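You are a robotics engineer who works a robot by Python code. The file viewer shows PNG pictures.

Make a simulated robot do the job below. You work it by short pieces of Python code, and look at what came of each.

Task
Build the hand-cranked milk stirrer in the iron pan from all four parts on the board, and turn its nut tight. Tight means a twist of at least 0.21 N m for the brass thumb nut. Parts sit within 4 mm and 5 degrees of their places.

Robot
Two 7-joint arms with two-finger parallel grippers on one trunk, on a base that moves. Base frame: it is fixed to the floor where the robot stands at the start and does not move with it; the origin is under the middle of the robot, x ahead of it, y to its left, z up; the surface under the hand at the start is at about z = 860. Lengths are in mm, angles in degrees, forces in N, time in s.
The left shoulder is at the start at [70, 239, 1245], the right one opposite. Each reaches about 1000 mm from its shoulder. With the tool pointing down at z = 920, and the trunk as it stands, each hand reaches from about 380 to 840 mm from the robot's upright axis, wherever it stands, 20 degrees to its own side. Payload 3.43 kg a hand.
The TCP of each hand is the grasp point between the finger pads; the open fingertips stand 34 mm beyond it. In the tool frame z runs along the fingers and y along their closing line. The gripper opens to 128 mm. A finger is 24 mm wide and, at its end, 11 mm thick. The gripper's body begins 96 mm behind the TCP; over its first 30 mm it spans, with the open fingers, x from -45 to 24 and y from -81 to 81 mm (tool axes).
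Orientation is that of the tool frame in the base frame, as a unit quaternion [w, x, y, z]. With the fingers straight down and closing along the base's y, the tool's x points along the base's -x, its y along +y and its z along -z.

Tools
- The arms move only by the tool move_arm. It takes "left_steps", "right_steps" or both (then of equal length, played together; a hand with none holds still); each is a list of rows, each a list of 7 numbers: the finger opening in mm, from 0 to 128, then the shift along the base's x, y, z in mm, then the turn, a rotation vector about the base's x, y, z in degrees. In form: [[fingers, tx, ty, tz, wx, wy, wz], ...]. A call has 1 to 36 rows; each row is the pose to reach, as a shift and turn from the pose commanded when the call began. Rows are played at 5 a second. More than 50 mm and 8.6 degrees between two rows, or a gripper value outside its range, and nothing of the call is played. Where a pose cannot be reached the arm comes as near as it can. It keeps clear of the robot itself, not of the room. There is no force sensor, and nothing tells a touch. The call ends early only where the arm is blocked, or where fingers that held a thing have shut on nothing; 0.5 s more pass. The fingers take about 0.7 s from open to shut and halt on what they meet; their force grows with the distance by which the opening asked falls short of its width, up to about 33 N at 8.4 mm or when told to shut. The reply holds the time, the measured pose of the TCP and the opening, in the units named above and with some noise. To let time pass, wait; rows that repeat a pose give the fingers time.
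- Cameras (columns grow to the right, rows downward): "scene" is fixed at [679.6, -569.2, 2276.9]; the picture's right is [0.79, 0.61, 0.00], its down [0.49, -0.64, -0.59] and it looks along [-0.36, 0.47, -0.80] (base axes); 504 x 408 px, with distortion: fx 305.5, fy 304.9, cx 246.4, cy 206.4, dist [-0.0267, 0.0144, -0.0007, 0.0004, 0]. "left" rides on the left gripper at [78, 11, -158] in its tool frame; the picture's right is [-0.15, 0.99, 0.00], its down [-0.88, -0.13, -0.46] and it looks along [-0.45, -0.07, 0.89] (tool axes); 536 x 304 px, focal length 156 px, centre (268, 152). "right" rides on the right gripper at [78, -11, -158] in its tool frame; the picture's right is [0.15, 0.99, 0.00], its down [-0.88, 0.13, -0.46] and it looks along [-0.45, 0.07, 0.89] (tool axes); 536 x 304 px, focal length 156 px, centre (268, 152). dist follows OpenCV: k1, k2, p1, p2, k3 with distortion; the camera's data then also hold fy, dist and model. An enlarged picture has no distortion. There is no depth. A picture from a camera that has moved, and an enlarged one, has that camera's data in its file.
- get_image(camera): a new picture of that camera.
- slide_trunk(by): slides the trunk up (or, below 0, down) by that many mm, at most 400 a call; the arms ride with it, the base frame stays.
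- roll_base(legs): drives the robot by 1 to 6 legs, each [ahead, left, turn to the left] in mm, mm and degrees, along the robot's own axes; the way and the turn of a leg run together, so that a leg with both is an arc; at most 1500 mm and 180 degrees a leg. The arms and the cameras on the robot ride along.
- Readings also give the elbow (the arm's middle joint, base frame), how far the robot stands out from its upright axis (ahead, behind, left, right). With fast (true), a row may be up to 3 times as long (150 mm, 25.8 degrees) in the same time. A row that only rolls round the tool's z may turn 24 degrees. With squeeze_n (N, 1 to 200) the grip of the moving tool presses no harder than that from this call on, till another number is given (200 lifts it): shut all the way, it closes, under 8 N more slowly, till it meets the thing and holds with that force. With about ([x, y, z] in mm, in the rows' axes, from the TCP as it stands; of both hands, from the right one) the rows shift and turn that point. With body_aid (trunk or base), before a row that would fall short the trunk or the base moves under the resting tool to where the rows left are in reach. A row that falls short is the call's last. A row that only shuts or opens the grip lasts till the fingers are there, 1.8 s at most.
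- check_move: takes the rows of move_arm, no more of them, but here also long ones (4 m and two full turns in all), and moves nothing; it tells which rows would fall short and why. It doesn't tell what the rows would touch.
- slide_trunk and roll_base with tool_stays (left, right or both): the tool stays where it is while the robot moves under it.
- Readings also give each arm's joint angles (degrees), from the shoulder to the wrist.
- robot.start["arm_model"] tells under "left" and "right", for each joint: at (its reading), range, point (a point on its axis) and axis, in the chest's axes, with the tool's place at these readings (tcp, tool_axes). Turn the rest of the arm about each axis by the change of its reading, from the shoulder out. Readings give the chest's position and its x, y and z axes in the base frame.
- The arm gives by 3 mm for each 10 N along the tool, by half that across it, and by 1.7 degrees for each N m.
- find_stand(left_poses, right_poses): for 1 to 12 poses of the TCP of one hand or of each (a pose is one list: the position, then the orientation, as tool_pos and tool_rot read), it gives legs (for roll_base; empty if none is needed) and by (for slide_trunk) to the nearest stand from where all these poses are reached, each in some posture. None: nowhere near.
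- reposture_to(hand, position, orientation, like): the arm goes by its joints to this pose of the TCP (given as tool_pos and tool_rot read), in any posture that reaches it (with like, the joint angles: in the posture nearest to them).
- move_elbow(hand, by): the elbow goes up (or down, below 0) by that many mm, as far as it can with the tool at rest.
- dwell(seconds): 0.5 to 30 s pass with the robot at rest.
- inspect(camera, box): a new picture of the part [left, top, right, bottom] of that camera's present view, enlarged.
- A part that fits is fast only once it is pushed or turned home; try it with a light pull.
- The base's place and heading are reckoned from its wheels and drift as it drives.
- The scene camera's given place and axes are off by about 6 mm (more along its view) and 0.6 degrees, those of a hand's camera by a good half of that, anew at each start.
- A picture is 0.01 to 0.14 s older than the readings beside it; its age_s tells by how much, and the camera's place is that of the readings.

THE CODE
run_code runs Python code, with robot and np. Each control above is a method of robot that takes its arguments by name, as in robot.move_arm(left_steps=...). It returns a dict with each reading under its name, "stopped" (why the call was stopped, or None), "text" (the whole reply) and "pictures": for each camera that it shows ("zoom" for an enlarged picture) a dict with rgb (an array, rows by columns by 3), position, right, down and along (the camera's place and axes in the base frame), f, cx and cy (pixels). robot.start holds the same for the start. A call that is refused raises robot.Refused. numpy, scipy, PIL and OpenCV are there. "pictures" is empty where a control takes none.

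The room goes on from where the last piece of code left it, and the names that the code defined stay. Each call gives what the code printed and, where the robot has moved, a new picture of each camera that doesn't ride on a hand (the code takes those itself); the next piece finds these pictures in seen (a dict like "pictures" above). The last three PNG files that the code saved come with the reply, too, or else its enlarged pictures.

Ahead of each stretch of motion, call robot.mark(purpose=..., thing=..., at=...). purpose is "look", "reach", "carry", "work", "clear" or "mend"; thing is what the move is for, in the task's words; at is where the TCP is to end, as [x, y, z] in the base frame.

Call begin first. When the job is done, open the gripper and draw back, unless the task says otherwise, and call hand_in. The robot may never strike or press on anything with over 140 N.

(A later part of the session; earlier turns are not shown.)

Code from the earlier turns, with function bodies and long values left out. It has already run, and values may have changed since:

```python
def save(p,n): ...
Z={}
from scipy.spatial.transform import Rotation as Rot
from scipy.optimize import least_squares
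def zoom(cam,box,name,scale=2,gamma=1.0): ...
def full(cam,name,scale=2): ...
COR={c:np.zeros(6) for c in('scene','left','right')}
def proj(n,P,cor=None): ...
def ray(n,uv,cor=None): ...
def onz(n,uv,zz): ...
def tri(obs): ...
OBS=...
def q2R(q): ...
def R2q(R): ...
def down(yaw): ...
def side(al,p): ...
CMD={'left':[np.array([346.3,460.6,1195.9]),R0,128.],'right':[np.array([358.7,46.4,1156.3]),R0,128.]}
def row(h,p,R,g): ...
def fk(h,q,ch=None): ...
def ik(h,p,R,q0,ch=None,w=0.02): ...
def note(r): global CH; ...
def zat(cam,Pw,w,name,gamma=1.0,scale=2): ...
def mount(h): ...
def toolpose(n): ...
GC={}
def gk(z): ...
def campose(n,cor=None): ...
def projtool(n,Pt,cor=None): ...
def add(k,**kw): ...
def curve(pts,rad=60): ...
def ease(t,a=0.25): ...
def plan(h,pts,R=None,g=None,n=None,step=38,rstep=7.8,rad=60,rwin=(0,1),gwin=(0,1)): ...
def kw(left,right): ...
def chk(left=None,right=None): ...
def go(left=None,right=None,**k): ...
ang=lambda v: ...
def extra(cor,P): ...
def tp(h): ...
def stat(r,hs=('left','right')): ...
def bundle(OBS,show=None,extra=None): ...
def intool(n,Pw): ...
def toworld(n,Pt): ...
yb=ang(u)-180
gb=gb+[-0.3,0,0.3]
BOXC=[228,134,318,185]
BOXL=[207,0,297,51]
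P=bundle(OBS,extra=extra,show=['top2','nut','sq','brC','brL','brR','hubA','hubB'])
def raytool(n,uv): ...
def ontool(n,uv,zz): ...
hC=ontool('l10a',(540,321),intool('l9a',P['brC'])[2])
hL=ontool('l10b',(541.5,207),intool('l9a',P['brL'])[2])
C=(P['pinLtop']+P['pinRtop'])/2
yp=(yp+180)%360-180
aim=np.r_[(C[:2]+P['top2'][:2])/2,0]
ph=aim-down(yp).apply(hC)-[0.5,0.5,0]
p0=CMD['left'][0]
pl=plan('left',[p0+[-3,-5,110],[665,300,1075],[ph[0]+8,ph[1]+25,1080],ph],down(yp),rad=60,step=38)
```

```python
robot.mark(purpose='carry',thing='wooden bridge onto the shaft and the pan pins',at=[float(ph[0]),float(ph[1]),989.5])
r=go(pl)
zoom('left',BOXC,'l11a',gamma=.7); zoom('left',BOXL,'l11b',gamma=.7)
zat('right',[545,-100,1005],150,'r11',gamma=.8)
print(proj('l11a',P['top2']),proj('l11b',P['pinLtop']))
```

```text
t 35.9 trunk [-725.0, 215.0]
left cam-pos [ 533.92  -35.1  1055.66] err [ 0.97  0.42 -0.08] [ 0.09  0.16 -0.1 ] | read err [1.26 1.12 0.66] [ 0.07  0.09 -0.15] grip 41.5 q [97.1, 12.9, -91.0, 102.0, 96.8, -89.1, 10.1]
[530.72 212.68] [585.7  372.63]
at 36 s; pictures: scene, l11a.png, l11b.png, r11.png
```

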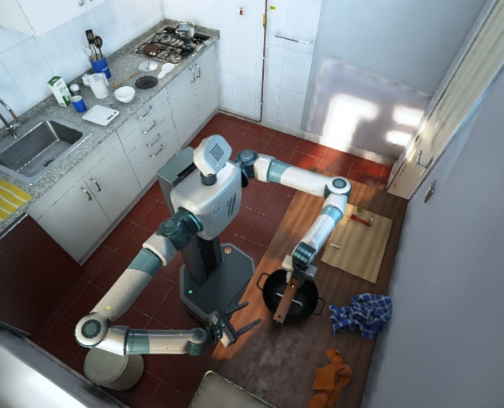

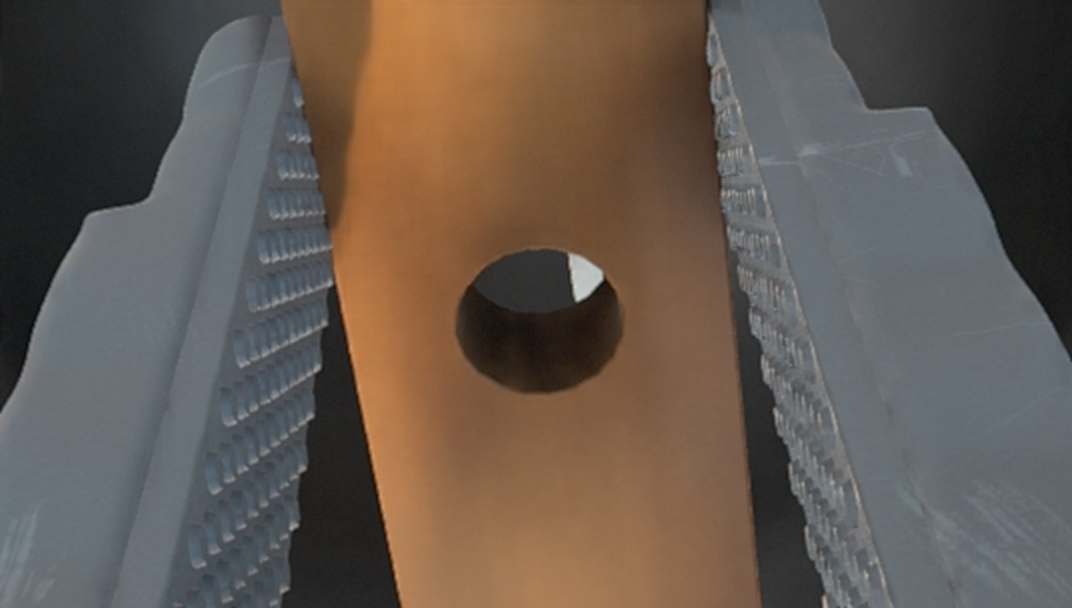

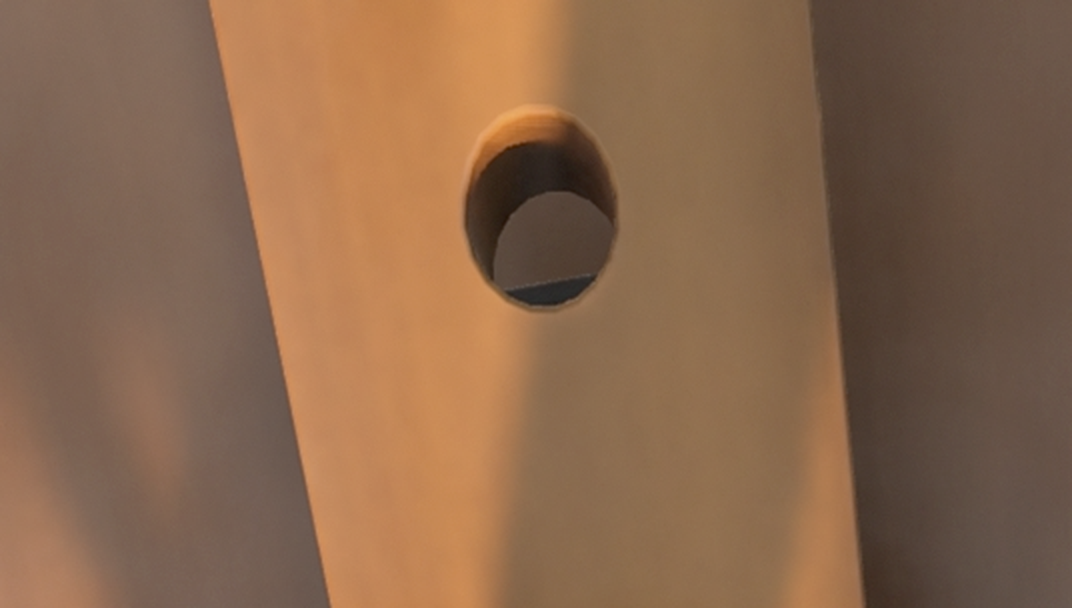

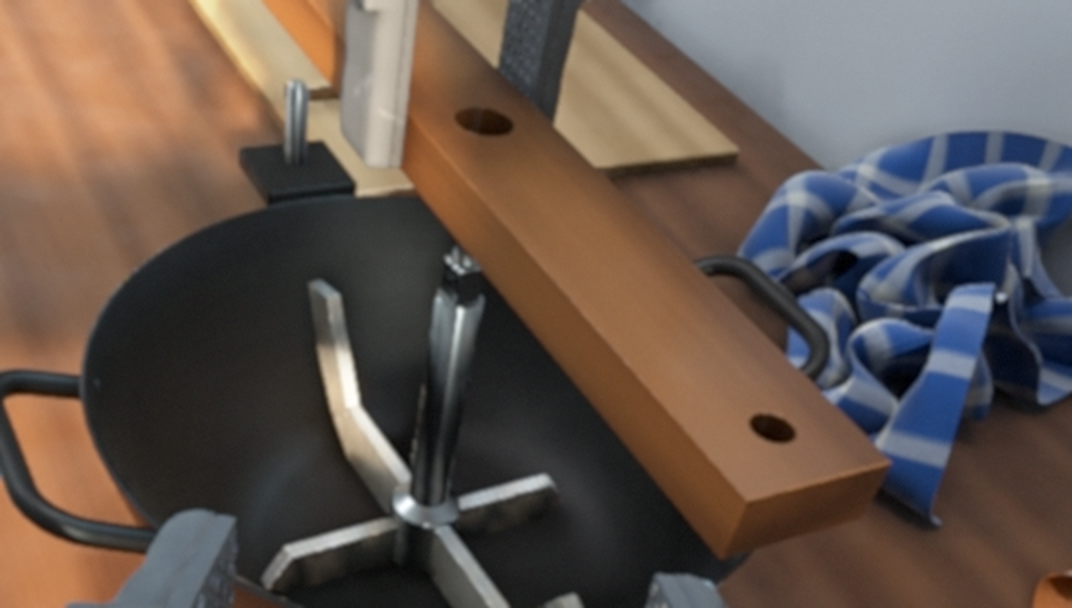

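```python
zoom('scene',[255,258,330,333],'s11')
full('left','l11')
hR=2*hC-hL
for k,h in(('L',hL),('C',hC),('R',hR)):
    w=toworld('l11a',h); print(k,w,proj('s11',w),proj('r11',w))
print(P['pinLtop'],P['top2'],P['pinRtop'])
```

```text
L [ 510.21   86.96 1036.1 ] [631.91  -0.57] [308.78 -66.16]
C [ 538.04  -56.26 1035.38] [504.54 301.16] [491.79 130.12]
R [ 565.87 -199.47 1034.66] [361.17 640.77] [780.22 439.47]
[509.65  87.12 983.61] [ 537.63  -56.6  1008.82] [ 565.73 -198.71  983.36]
at 36 s; pictures: s11.png, l11.png
```

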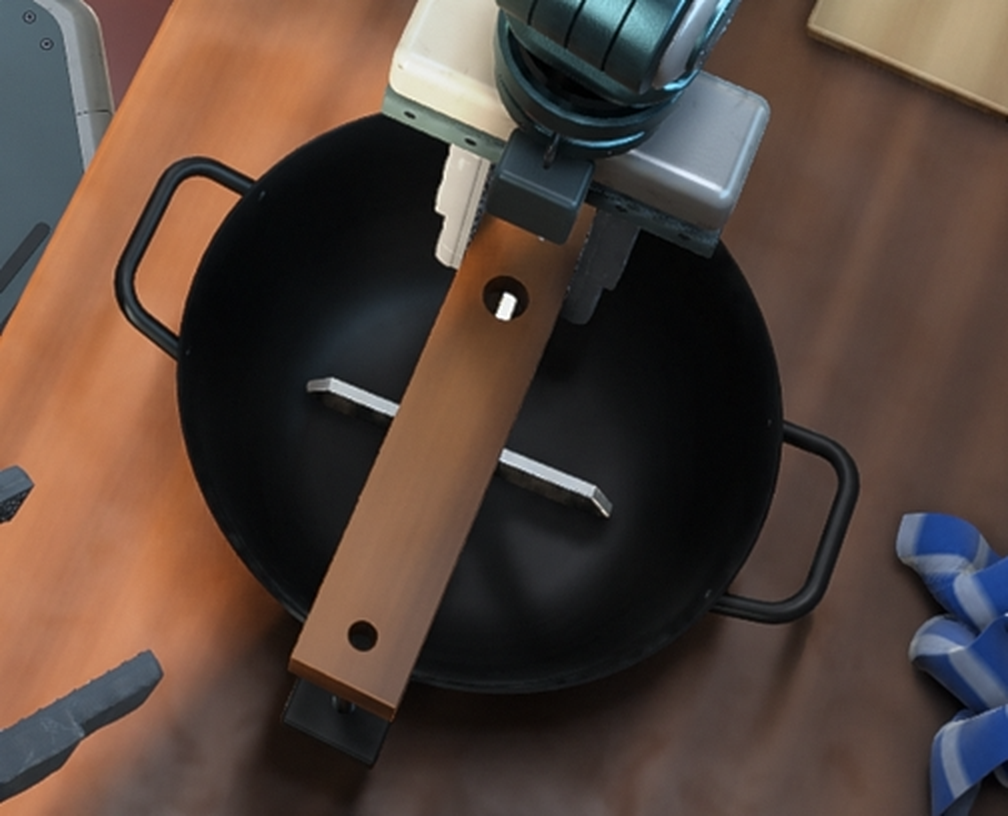

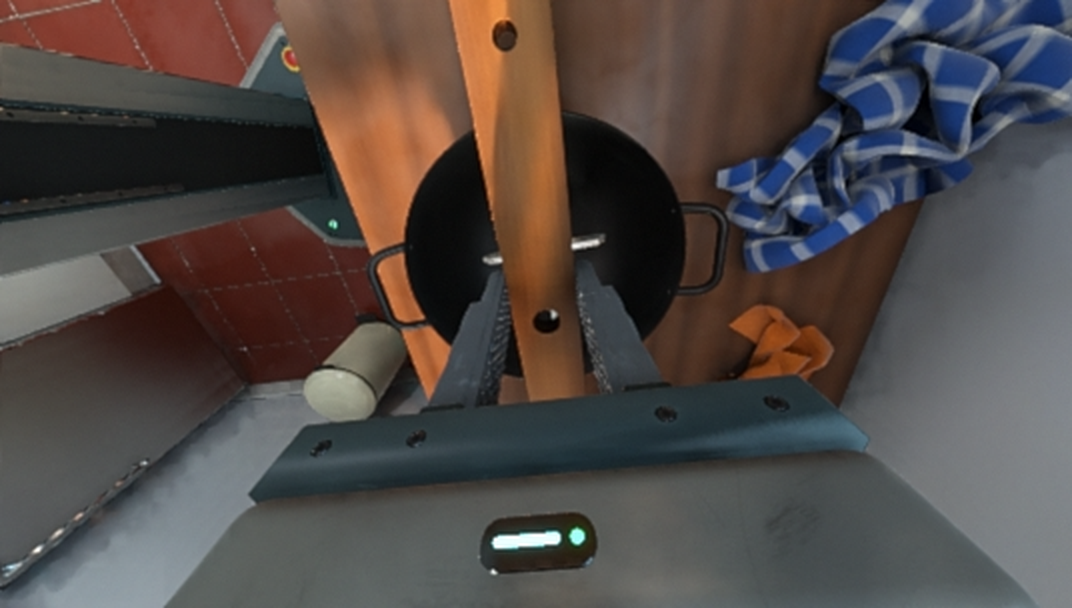

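```python
O2=dict(OBS); O2={k:dict(v) for k,v in OBS.items()}
O2['pinLtop']['r11']=(296,84.5)
O2['bcorner']={'r11':(737,149),'r8a':(968,180),'r2a':(1043,553),'l1b':(166,447)}
O2['rivet']={'r11':(96.5,382),'s11':(261.5,195),'b3':(284,188)}
O2['hC']={'r11':(484.5,122),'s11':(506,298)}; O2['hR']={'r11':(773,428),'s11':(362.5,636)}
sv=(dict(COR),dict(GC))
P2=bundle(O2,extra=lambda c,P:np.r_[extra(c,P),(np.linalg.norm(P['hC']-P['hR'])-145.65)/.2],show=['hC','hR','pinLtop','pinRtop','top2','rivet','bcorner'])
COR.update(sv[0]); GC.update(sv[1])
```

```text
cost 209.6 finger [11.37 34.7 ]
scene [ 2.15 -4.37 -2.28 -0.32  0.18  0.28] [1.98 2.33 2.03 0.09 0.07 0.07]
left [-3.34 -3.57  2.89 -0.02  0.07 -0.28] [0.32 0.45 0.6  0.1  0.08 0.06]
right [-0.96 -0.08 11.39  0.41 -0.09  0.63] [0.37 0.42 0.8  0.08 0.08 0.08]
b3 [ 0.5  -0.44  0.26 -0.1   0.02  0.02] 
l7c [ 0.24 -0.74  0.23  0.06 -0.01 -0.02] 
l5b [ 0.23 -0.64  0.57  0.06  0.05 -0.05] 
l6b [ 0.16 -0.84 -0.34  0.06  0.04 -0.01] 
l1b [-0.52 -0.38  0.26  0.12 -0.04  0.12] 
l3a [-0.31 -0.01 -0.3   0.03  0.02 -0.05] 
l2b [-0.22  0.02 -0.31  0.06  0.01  0.01] 
l8b [ 0.29  0.3   0.24 -0.03 -0.04  0.  ] 
l9b [-0.23 -0.41 -1.01  0.02  0.02  0.04] 
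c2 [ 0.51  0.25  0.26 -0.03 -0.03 -0.02] 
r8a [ 0.99 -0.12  0.19  0.08  0.17 -0.06] 
r11 [ 0.75 -0.26  0.22 -0.    0.03  0.24] 
r5b [ 0.77 -0.39 -0.1  -0.02  0.03  0.05] 
r2a [-0.07  0.36 -0.48  0.06  0.12 -0.02] 
pinLtop [509.58  87.45 983.39] +- [0.31 0.37 0.55] {'b1': [0.7, 0.5], 'b3': [-0.4, 0.2], 'c1': [1.6, -0.7], 'l1c': [-0.1, 0.2], 'l5a': [-0.1, -0.1], 'r5b': [0.6, -0.4], 'r2a': [-0.7, 0.2], 'l6a': [0.1, -0.1], 'l7a': [-0.1, -0.1], 'r8a': [0.5, 0.2], 'r11': [0.2, 1.2]}
pinRtop [ 565.61 -198.41  982.94] +- [0.46 0.51 0.61] {'b1': [0.8, -0.7], 'b3': [-1.4, 2.4], 'l5b': [0.1, -0.0], 'l6b': [-0.0, -0.1], 'l7b': [-0.0, -0.1]}
top2 [ 537.46  -56.43 1008.67] +- [0.4  0.43 0.58] {'l7c': [0.1, 0.1], 'r8a': [0.1, 0.1], 's8': [-0.7, 0.2]}
bcorner [831.15 263.41 868.38] +- [0.67 0.68 0.87] {'r11': [-0.4, -0.2], 'r8a': [-0.1, -1.6], 'r2a': [0.4, 2.0], 'l1b': [-0.2, -0.1]}
rivet [419.26 -64.85 973.26] +- [0.51 2.22 1.39] {'r11': [0.0, -33.9], 's11': [-25.2, 13.4], 'b3': [4.1, 0.1]}
hC [ 537.75  -55.14 1037.17] +- [0.45 0.6  0.74] {'r11': [0.1, 0.4], 's11': [0.3, -0.9]}
hR [ 565.16 -198.15 1036.62] +- [0.54 0.6  0.91] {'r11': [0.4, 0.5], 's11': [-0.0, -0.6]}
at 36 s; pictures: none, as the robot has not moved
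```

```python
p=CMD['left'][0]+[-0.1,-0.3,-31.5]
r=go(plan('left',[p],step=9))
zoom('left',BOXC,'l12a',gamma=.7); zoom('left',BOXL,'l12b',gamma=.7)
zat('right',[545,-100,995],150,'r12',gamma=.8)
print(proj('l12a',P['top2']),proj('l12b',P['pinLtop']))
for k,h in(('L',hL),('C',hC),('R',hR)):
    w=toworld('l12a',h); print(k,w,proj('r12',w))
```

```text
t 37.3 trunk [-725.0, 215.0]
left cam-pos [ 533.47  -37.96 1025.45] err [ 0.62 -2.15  1.2 ] [ 0.03  0.11 -0.17] | read err [ 0.86 -0.38  1.86] [ 0.07  0.09 -0.15] grip 41.5 q [95.1, 12.8, -93.3, 102.6, 94.4, -86.8, 10.6]
[542.92 317.7 ] [563.22 243.64]
L [ 509.91   84.1  1005.74] [313.18  -1.21]
C [ 537.59  -59.14 1005.18] [483.91 201.97]
R [ 565.26 -202.39 1004.63] [745.58 513.39]
at 37 s; pictures: scene, l12a.png, l12b.png, r12.png
```

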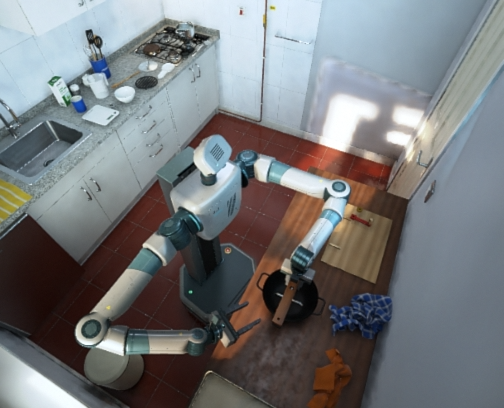

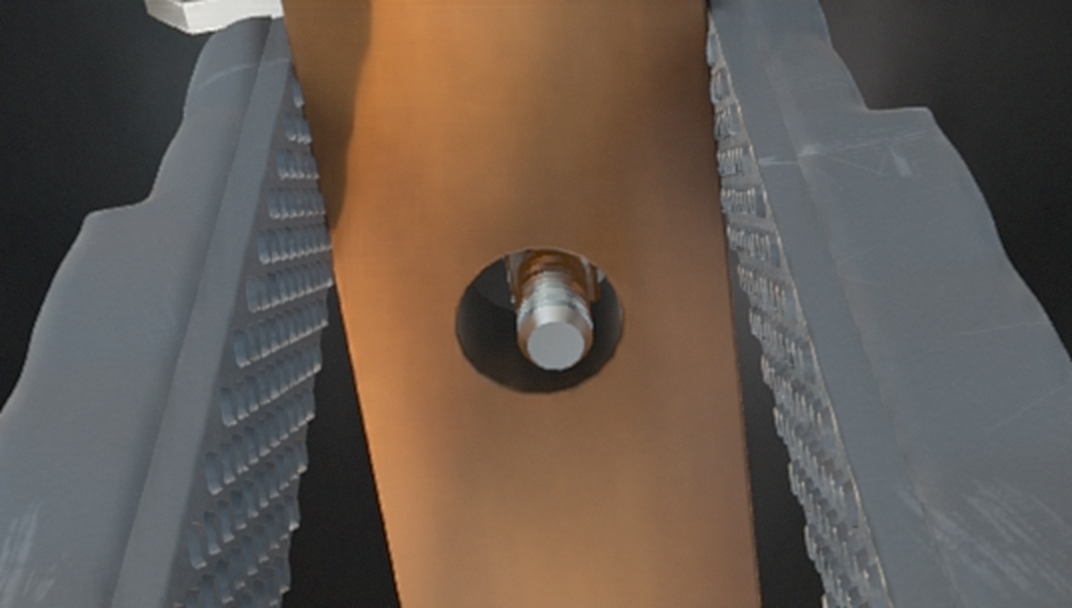

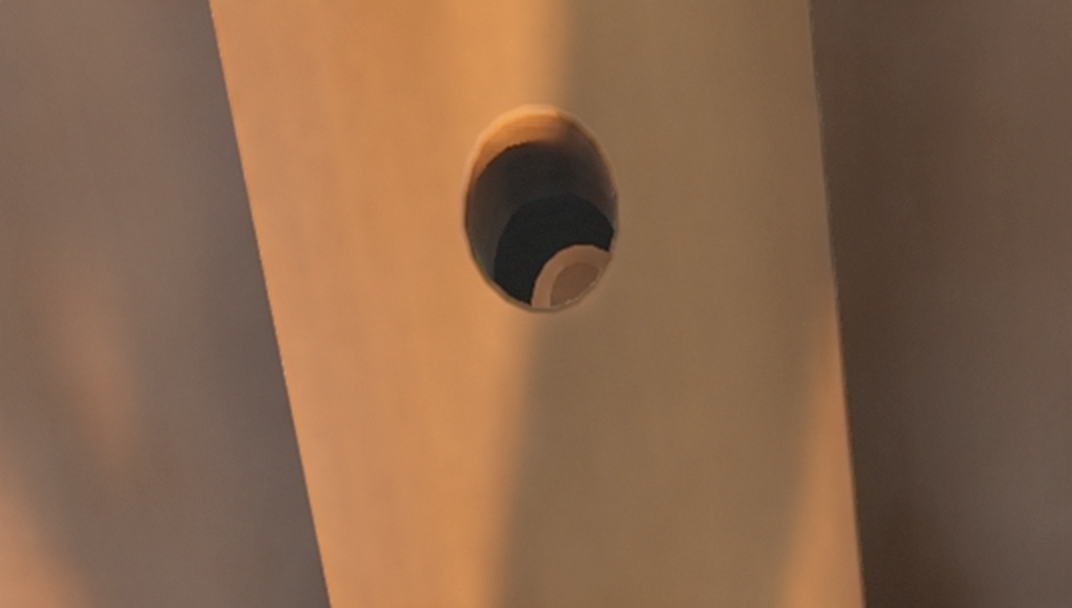

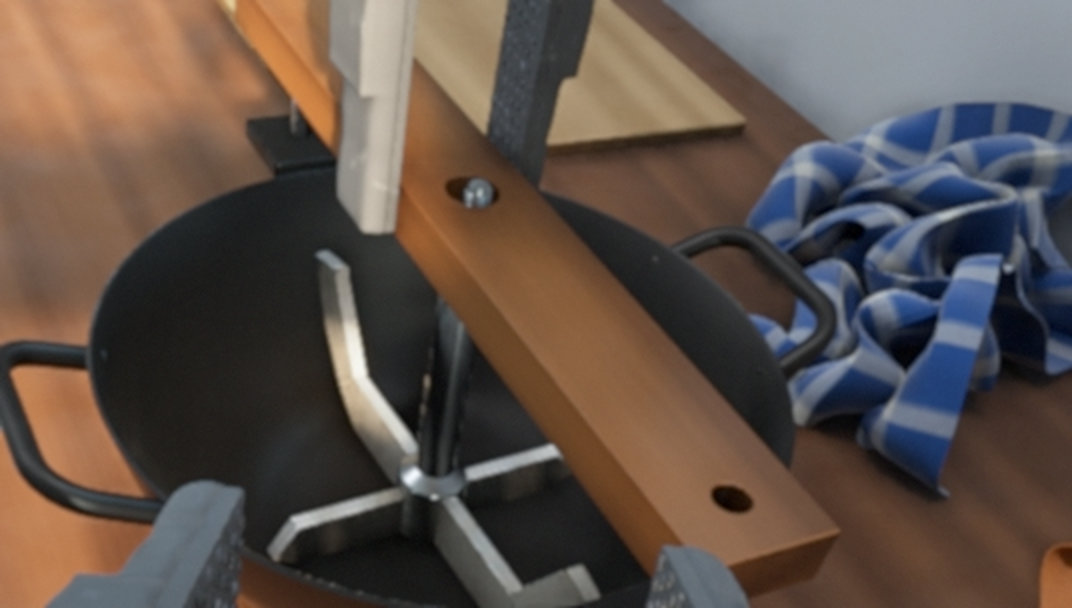

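```python
zoom('scene',[262,280,317,330],'s12')
for k,h in(('C',hC),('R',hR)): print(k,proj('s12',toworld('l12a',h)))
print(proj('s12',P['top2']),proj('s12',P['pinRtop']))
```

```text
C [533.38 144.59]
R [320.98 646.  ]
[540.24 132.33] [323.55 659.41]
at 37 s; pictures: s12.png
```

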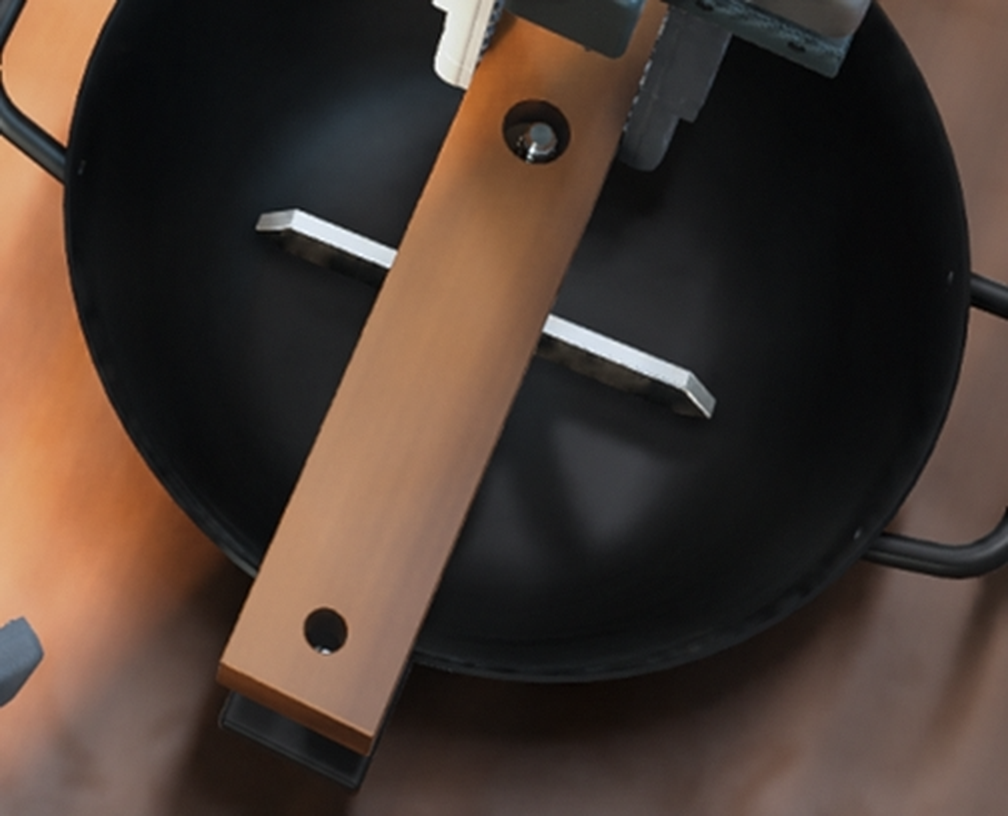

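```python
def fitpose(fn,sp=1.5,sr=0.2):
    p0,Rc,_=CMD['left']
    def un(x): return p0+x[:3],(Rot.from_rotvec(np.radians(x[3:]))*Rc).as_matrix()
    def res(x): p,R=un(x); return np.r_[x[:3]/sp,x[3:]/sr,fn(p,R)]
    s=least_squares(res,np.zeros(6)); print('fit',s.x,'sd',np.sqrt(np.diag(np.linalg.inv(s.jac.T@s.jac))),'res',s.fun[6:]); return un(s.x)
def fn(p,R):
    d=np.array([479,185])-proj('r12',P['top2'])
    return np.r_[(projtool('l12a',(P['top2']-p)@R)-(556.5,345))/2.5,(projtool('l12b',(P['pinLtop']-p)@R)-(583,305))/5,
      (proj('s12',p+R@hC)-(536.5,132))/1.5,(proj('s12',p+R@hR)-(325.5,631))/1.5,(proj('r12',p+R@hC)+d-(471.5,191.5))/1.5,(proj('r12',p+R@hR)+d*1.2-(732,498))/3]
p,R=fitpose(fn)
for k,h,t in(('L',hL,'pinLtop'),('C',hC,'top2'),('R',hR,'pinRtop')):
    w=p+R@(h+[0,0,17.5]); print(k,w,P[t]-w)
```

```text
fit [-0.95  1.47  1.77  0.04 -0.01 -0.03] sd [0.19 0.18 0.31 0.15 0.2  0.09] res [-0.89 -0.04  0.28 -0.81 -0.17 -1.22  0.07 -0.3   0.34  0.63 -0.39  0.54]
L [508.1   87.68 988.76] [ 1.56 -0.56 -5.14]
C [536.11 -55.5  988.25] [ 1.52 -1.1  20.57]
R [ 564.13 -198.68  987.75] [ 1.6  -0.03 -4.39]
at 37 s; pictures: none, as the robot has not moved
```

```python
p=CMD['left'][0]
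r=go([(p+[1.5,-0.7,-2],down(yp),0),(p+[1.5,-0.7,-6.5],down(yp),0)])
zoom('left',BOXC,'l13a',gamma=.7); zoom('left',BOXL,'l13b',gamma=.7); zoom('scene',[262,280,317,330],'s13')
print('ideal',projtool('l13a',hC+[0,0,-9.6]),projtool('l13b',hL+[0,0,16]))
```

```text
t 38.2 trunk [-725.0, 215.0]
left cam-pos [ 534.95  -37.66 1017.55] err [ 0.61 -1.15 -0.19] [ 0.1   0.16 -0.07] | read err [-0.64  0.02 -1.14] [ 0.07  0.09 -0.15] grip 41.5 q [94.5, 12.6, -93.7, 102.1, 93.7, -86.4, 10.4]
ideal [542.65 367.82] [559.44 268.93]
at 38 s; pictures: scene, l13a.png, l13b.png, s13.png
```

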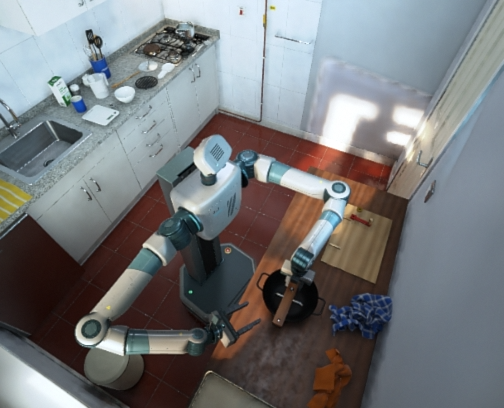

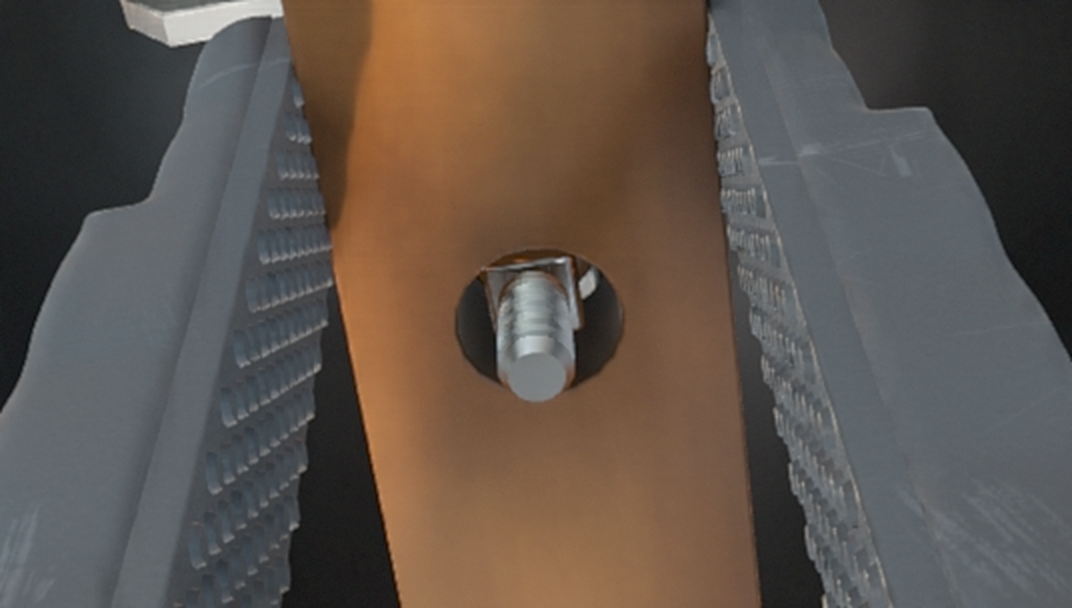

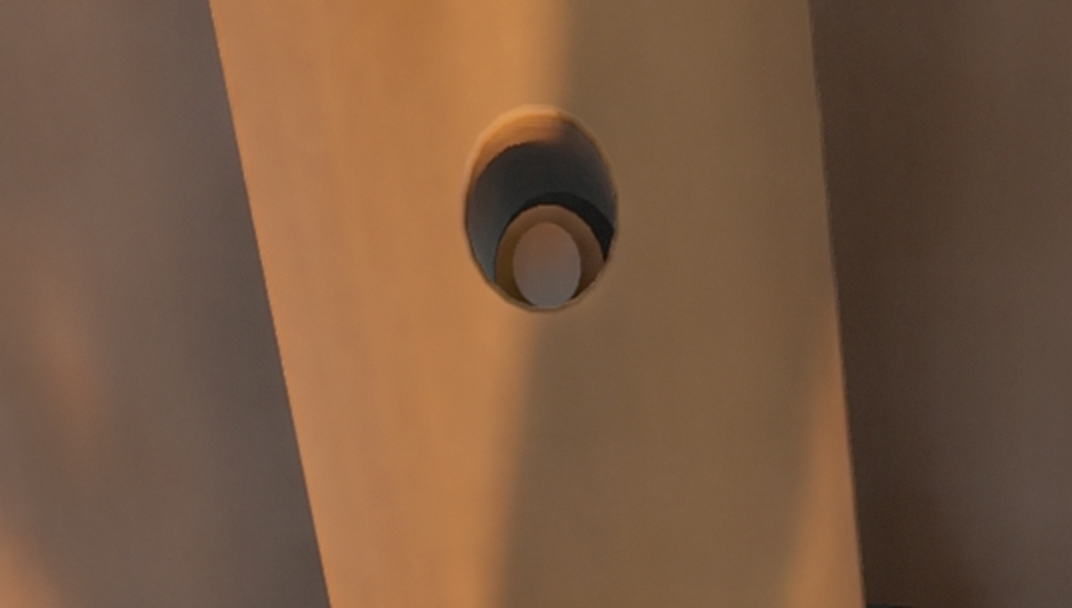

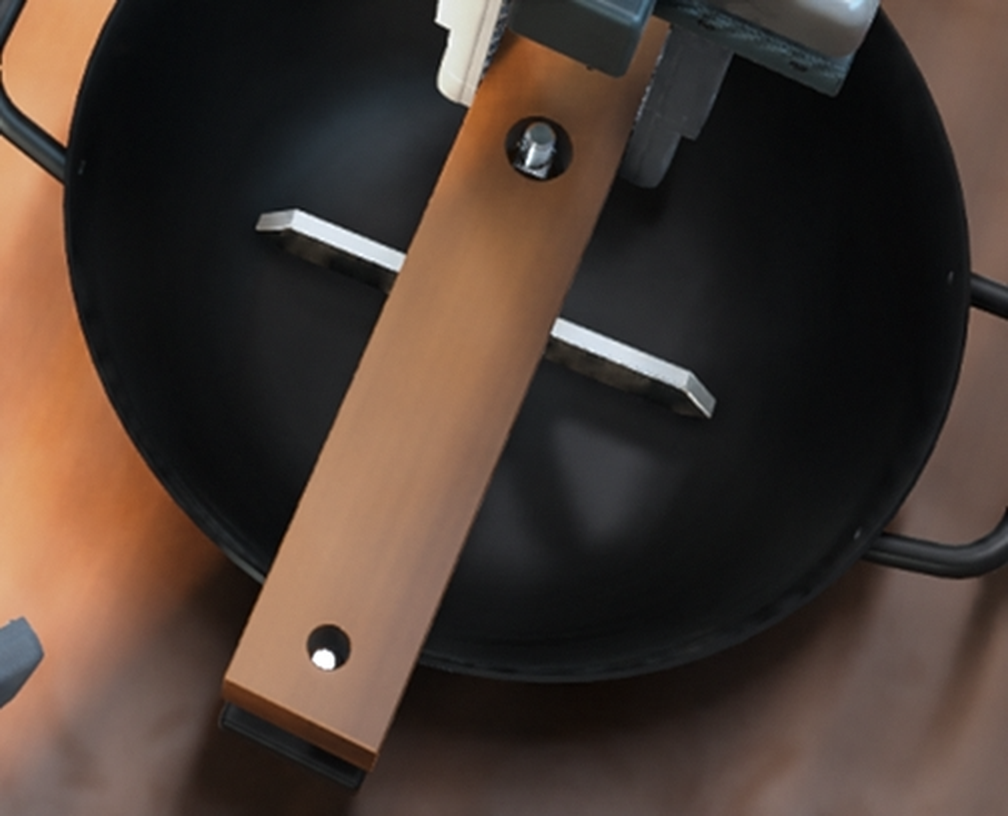

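```python
p=CMD['left'][0]
r=go([(p+[-0.4,-0.2,dz],down(yp),0) for dz in(-2,-6,-12,-19,-25,-29,-31)])
zoom('left',BOXC,'l14a',gamma=.7); zoom('left',BOXL,'l14b',gamma=.7); zat('right',[538,-56,975],150,'r14',gamma=.7)
print('ideal',projtool('l14a',hC+[0,0,-39.4]),projtool('l14b',hL+[0,0,-14.2]))
```

```text
t 40.0 trunk [-725.0, 215.0]
left cam-pos [534.83 -38.79 990.52] err [ 0.89 -2.08  3.78] [-0.09  0.05 -0.01] | read err [ 1.16 -0.98  2.16] [ 0.    0.   -0.15] grip 41.5 q [92.0, 12.6, -95.1, 102.2, 90.9, -84.9, 10.6]
ideal [552.63 543.75] [522.1  140.02]
at 40 s; pictures: scene, l14a.png, l14b.png, r14.png
```

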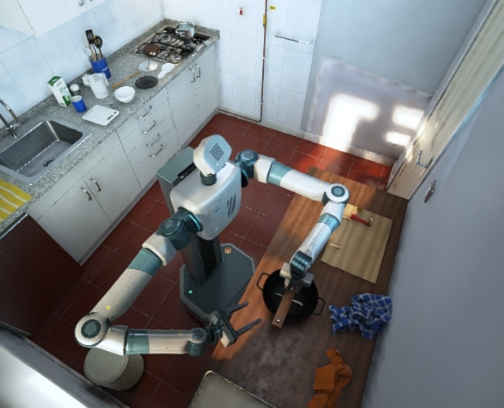

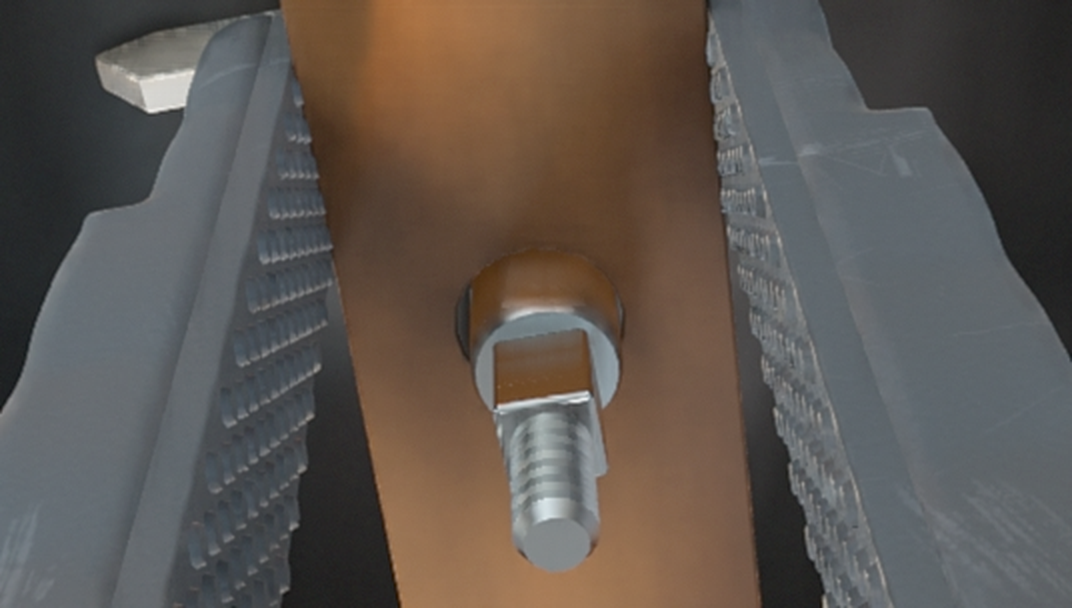

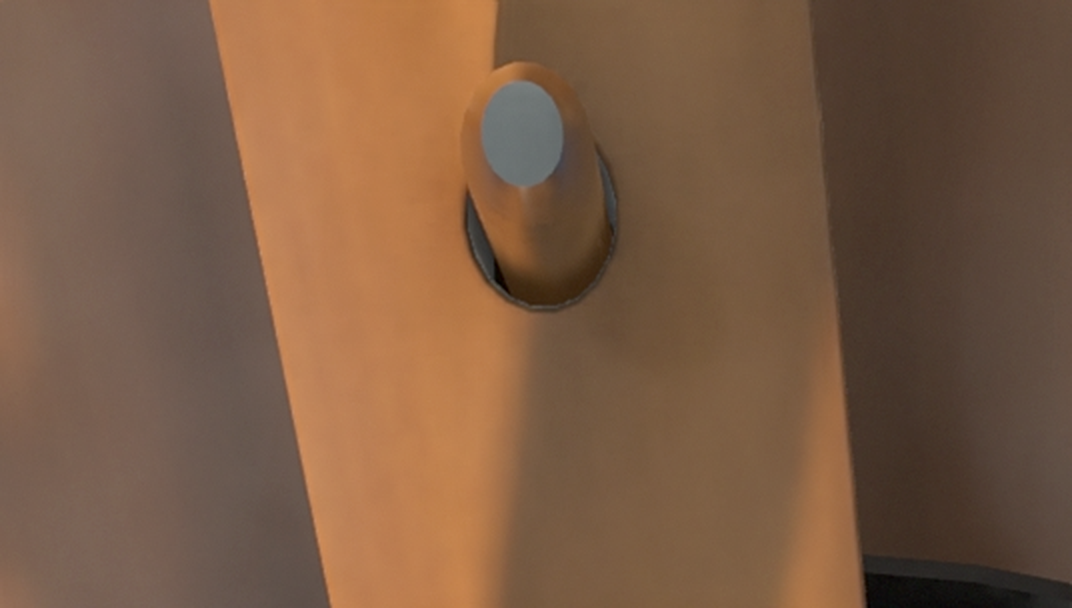

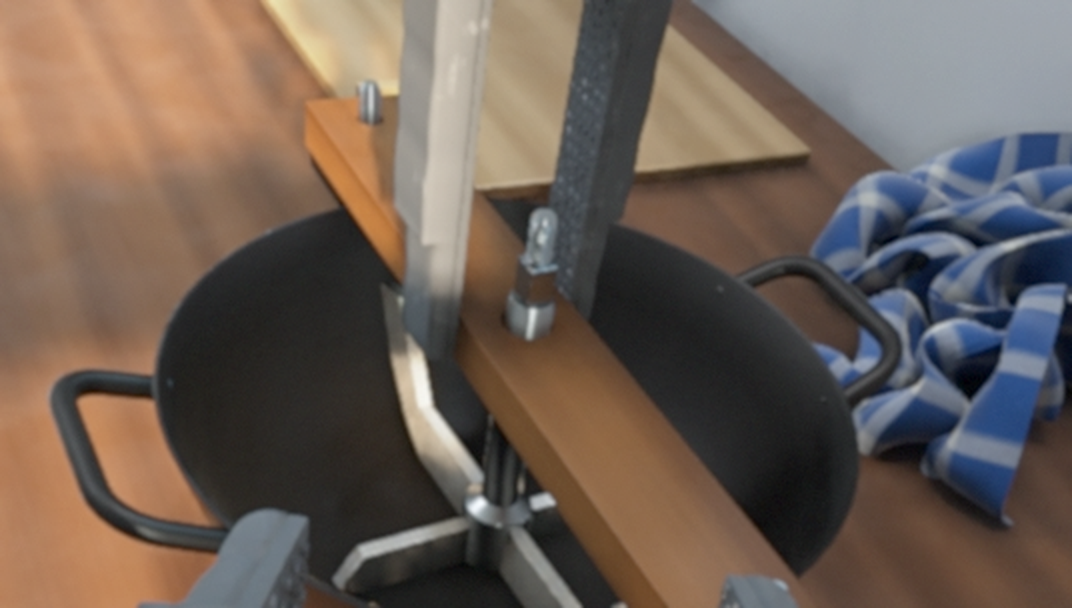

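```python
print('square yaw',ang(onz('l14a',(590,396),992)-onz('l14a',(495,408),992)),'blade',ang(onz('l7c',(966,25),887)-onz('l7c',(108,153),887)), 'scene',ang(onz('s8',(547,185),924)-onz('s8',(385,647),924)))
zc=P['sq'][2]
hc=[onz('l9d',uv,zc) for uv in[(254,274),(322,272),(352,345),(288,347)]]; print('hole sides',[np.linalg.norm(hc[i]-hc[i-1]) for i in range(4)])
print('arm',[ (onz('l9d',a,880)-P['sq']) for a in[(392,236),(440,364),(668,357),(730,225)]])
print('strip end',onz('l9d',(362,422),877),onz('l9d',(393,476),877))
yc=ang(P['hubB']-P['hubA']); uc=np.array([np.cos(np.radians(yc)),np.sin(np.radians(yc)),0])
gc=P['sq']+32*uc; gc[2]=904.8
p0=CMD['left'][0].copy()
robot.mark(purpose='clear',thing='wooden bridge',at=(p0+[0,0,70]).tolist())
r=go([(p0+[0,0,2],down(yp),62)])
pl=plan('left',[[p0[0],p0[1],1075],[575,300,1050],gc+[0,-15,110],gc+[0,0,60]],down(yc),55,rad=45,step=42,rwin=(.1,.88))
print(len(pl),[x[0].round().tolist() for x in pl]); chk(pl+[(gc,down(yc),50)])
```

```text
square yaw 11.689500289485984 blade 103.70287849510656 scene 104.23998033122828
hole sides [np.float64(10.876259198423861), np.float64(10.529269478500812), np.float64(10.846592708635386), np.float64(10.208567526538308)]
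arm [array([15.24, 11.13, -2.63]), array([16.39, -8.  , -2.63]), array([53.19, -4.99, -2.63]), array([67.04, 15.35, -2.63])]
strip end [571.17 534.02 877.  ] [573.18 524.83 877.  ]
t 41.0 trunk [-725.0, 215.0]
left cam-pos [535.2  -36.26 987.95] err [ 1.26  0.46 -0.79] [ 0.03  0.08 -0.13] | read err [ 0.26  1.02 -0.94] [ 0.07  0.09 -0.15] grip 62.3 q [91.9, 12.6, -95.2, 102.2, 90.8, -84.9, 10.6]
23 [[534.0, -37.0, 992.0], [534.0, -37.0, 1003.0], [534.0, -37.0, 1020.0], [534.0, -35.0, 1045.0], [536.0, -17.0, 1069.0], [541.0, 21.0, 1071.0], [546.0, 61.0, 1068.0], [551.0, 101.0, 1065.0], [556.0, 141.0, 1062.0], [560.0, 181.0, 1059.0], [565.0, 221.0, 1056.0], [570.0, 261.0, 1053.0], [575.0, 301.0, 1049.0], [580.0, 340.0, 1044.0], [585.0, 380.0, 1038.0], [590.0, 419.0, 1033.0], [595.0, 459.0, 1027.0], [600.0, 497.0, 1021.0], [603.0, 526.0, 1011.0], [605.0, 544.0, 994.0], [605.0, 552.0, 978.0], [605.0, 555.0, 968.0], [605.0, 556.0, 965.0]]
every row is in reach
at 41 s; pictures: scene
```

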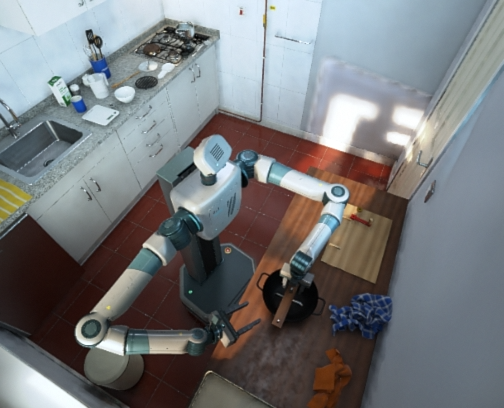

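```python
zoom('left',BOXC,'l15a',gamma=.8); zoom('left',BOXL,'l15b',gamma=.7)
pl=plan('left',[[p0[0],p0[1],1075],[575,300,1050],gc+[0,-15,110],gc+[0,0,60]],down(yc),44,rad=45,step=42,rwin=(.1,.88),gwin=(.2,.9))
robot.mark(purpose='reach',thing='red crank',at=gc.tolist())
r=go(pl)
zat('left',P['sq']+25*uc,130,'l16a')
zat('right',[538,-56,995],90,'r16')
zoom('scene',[255,258,330,333],'s16')
print([proj('l16a',P[k]) for k in('sq','hubA','hubB','nut')])
```

```text
t 46.2 trunk [-725.0, 215.0]
left cam-pos [606.04 556.26 965.96] err [0.88 0.45 1.16] [-0.06 -0.18 -0.09] | read err [-0.16  0.69  0.2 ] [ 0.   -0.11 -0.18] grip 44.3 q [90.7, 66.4, -97.7, 82.9, 91.1, -82.8, 20.9]
[array([513.36, 174.22]), array([580.18,  84.38]), array([598.45, 238.6 ]), array([870.09, 193.08])]
at 46 s; pictures: scene, l16a.png, r16.png, s16.png
```

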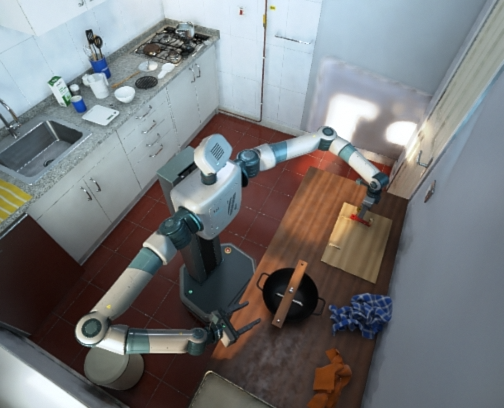

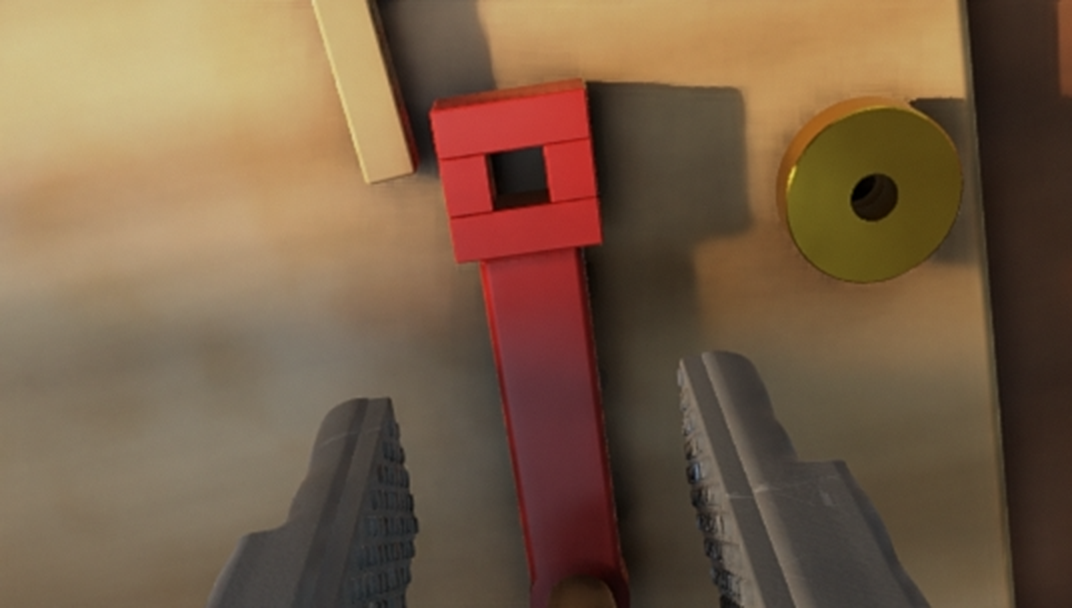

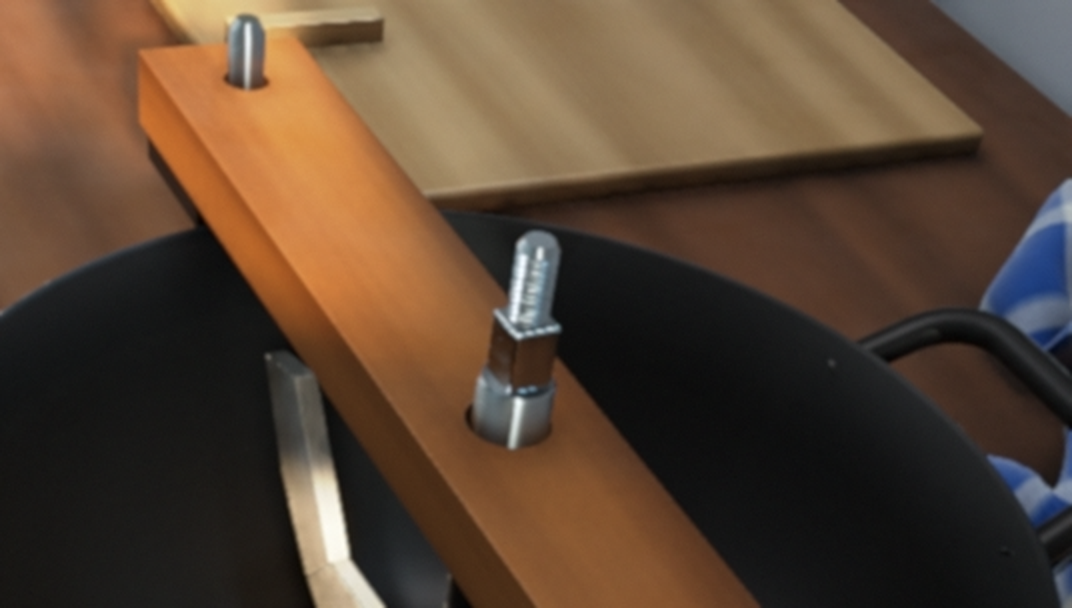

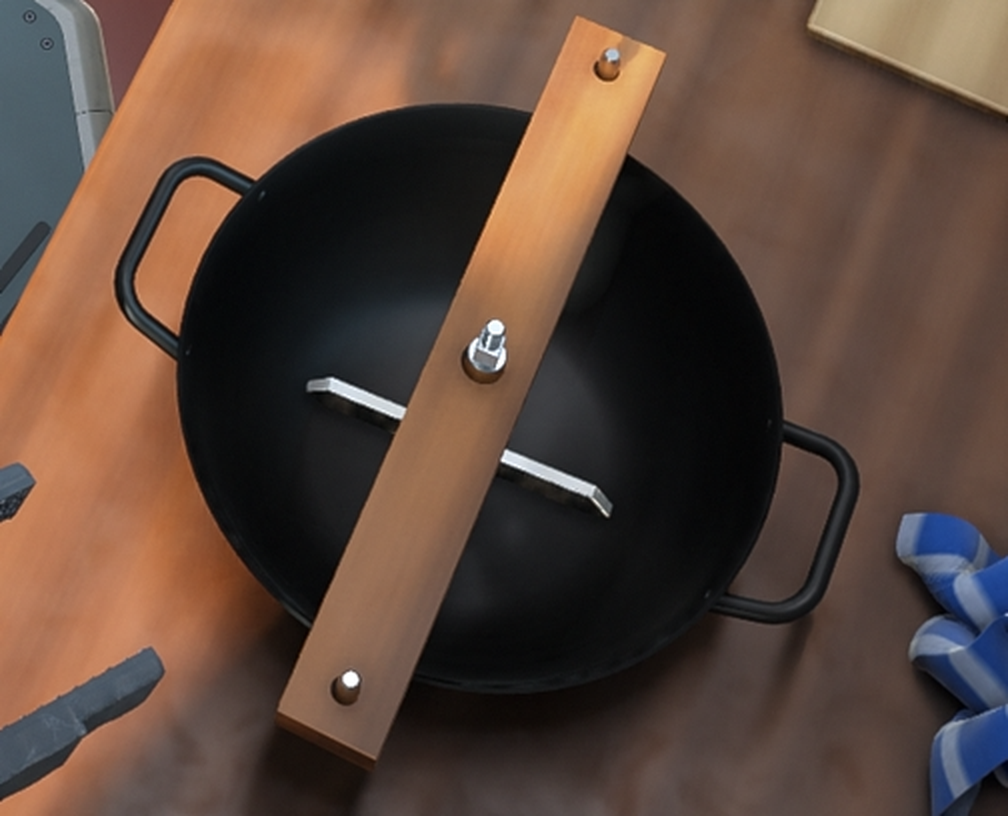

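```python
gc=gc+[0,0.4,0]
robot.mark(purpose='reach',thing='red crank',at=gc.tolist())
r=go(plan('left',[gc],g=38,step=20))
zat('left',P['sq']+14*uc,100,'l17a')
zat('left',P['nut'],90,'l17b')
zat('right',[590,590,880],90,'r17')
print([proj('l17a',P[k]) for k in('sq','hubA','hubB')],proj('l17b',P['nut']))
```

```text
t 48.4 trunk [-725.0, 215.0]
left cam-pos [605.94 556.69 905.35] err [0.78 0.48 0.55] [-0.04  0.11 -0.04] | read err [0.34 0.09 0.6 ] [-0.    0.11 -0.18] grip 36.8 q [85.7, 65.1, -99.9, 80.8, 90.4, -76.1, 20.5]
[array([520.39, 180.03]), array([634.42,  31.15]), array([663.69, 284.99])] [536.24 304.72]
at 48 s; pictures: scene, l17a.png, l17b.png, r17.png
```

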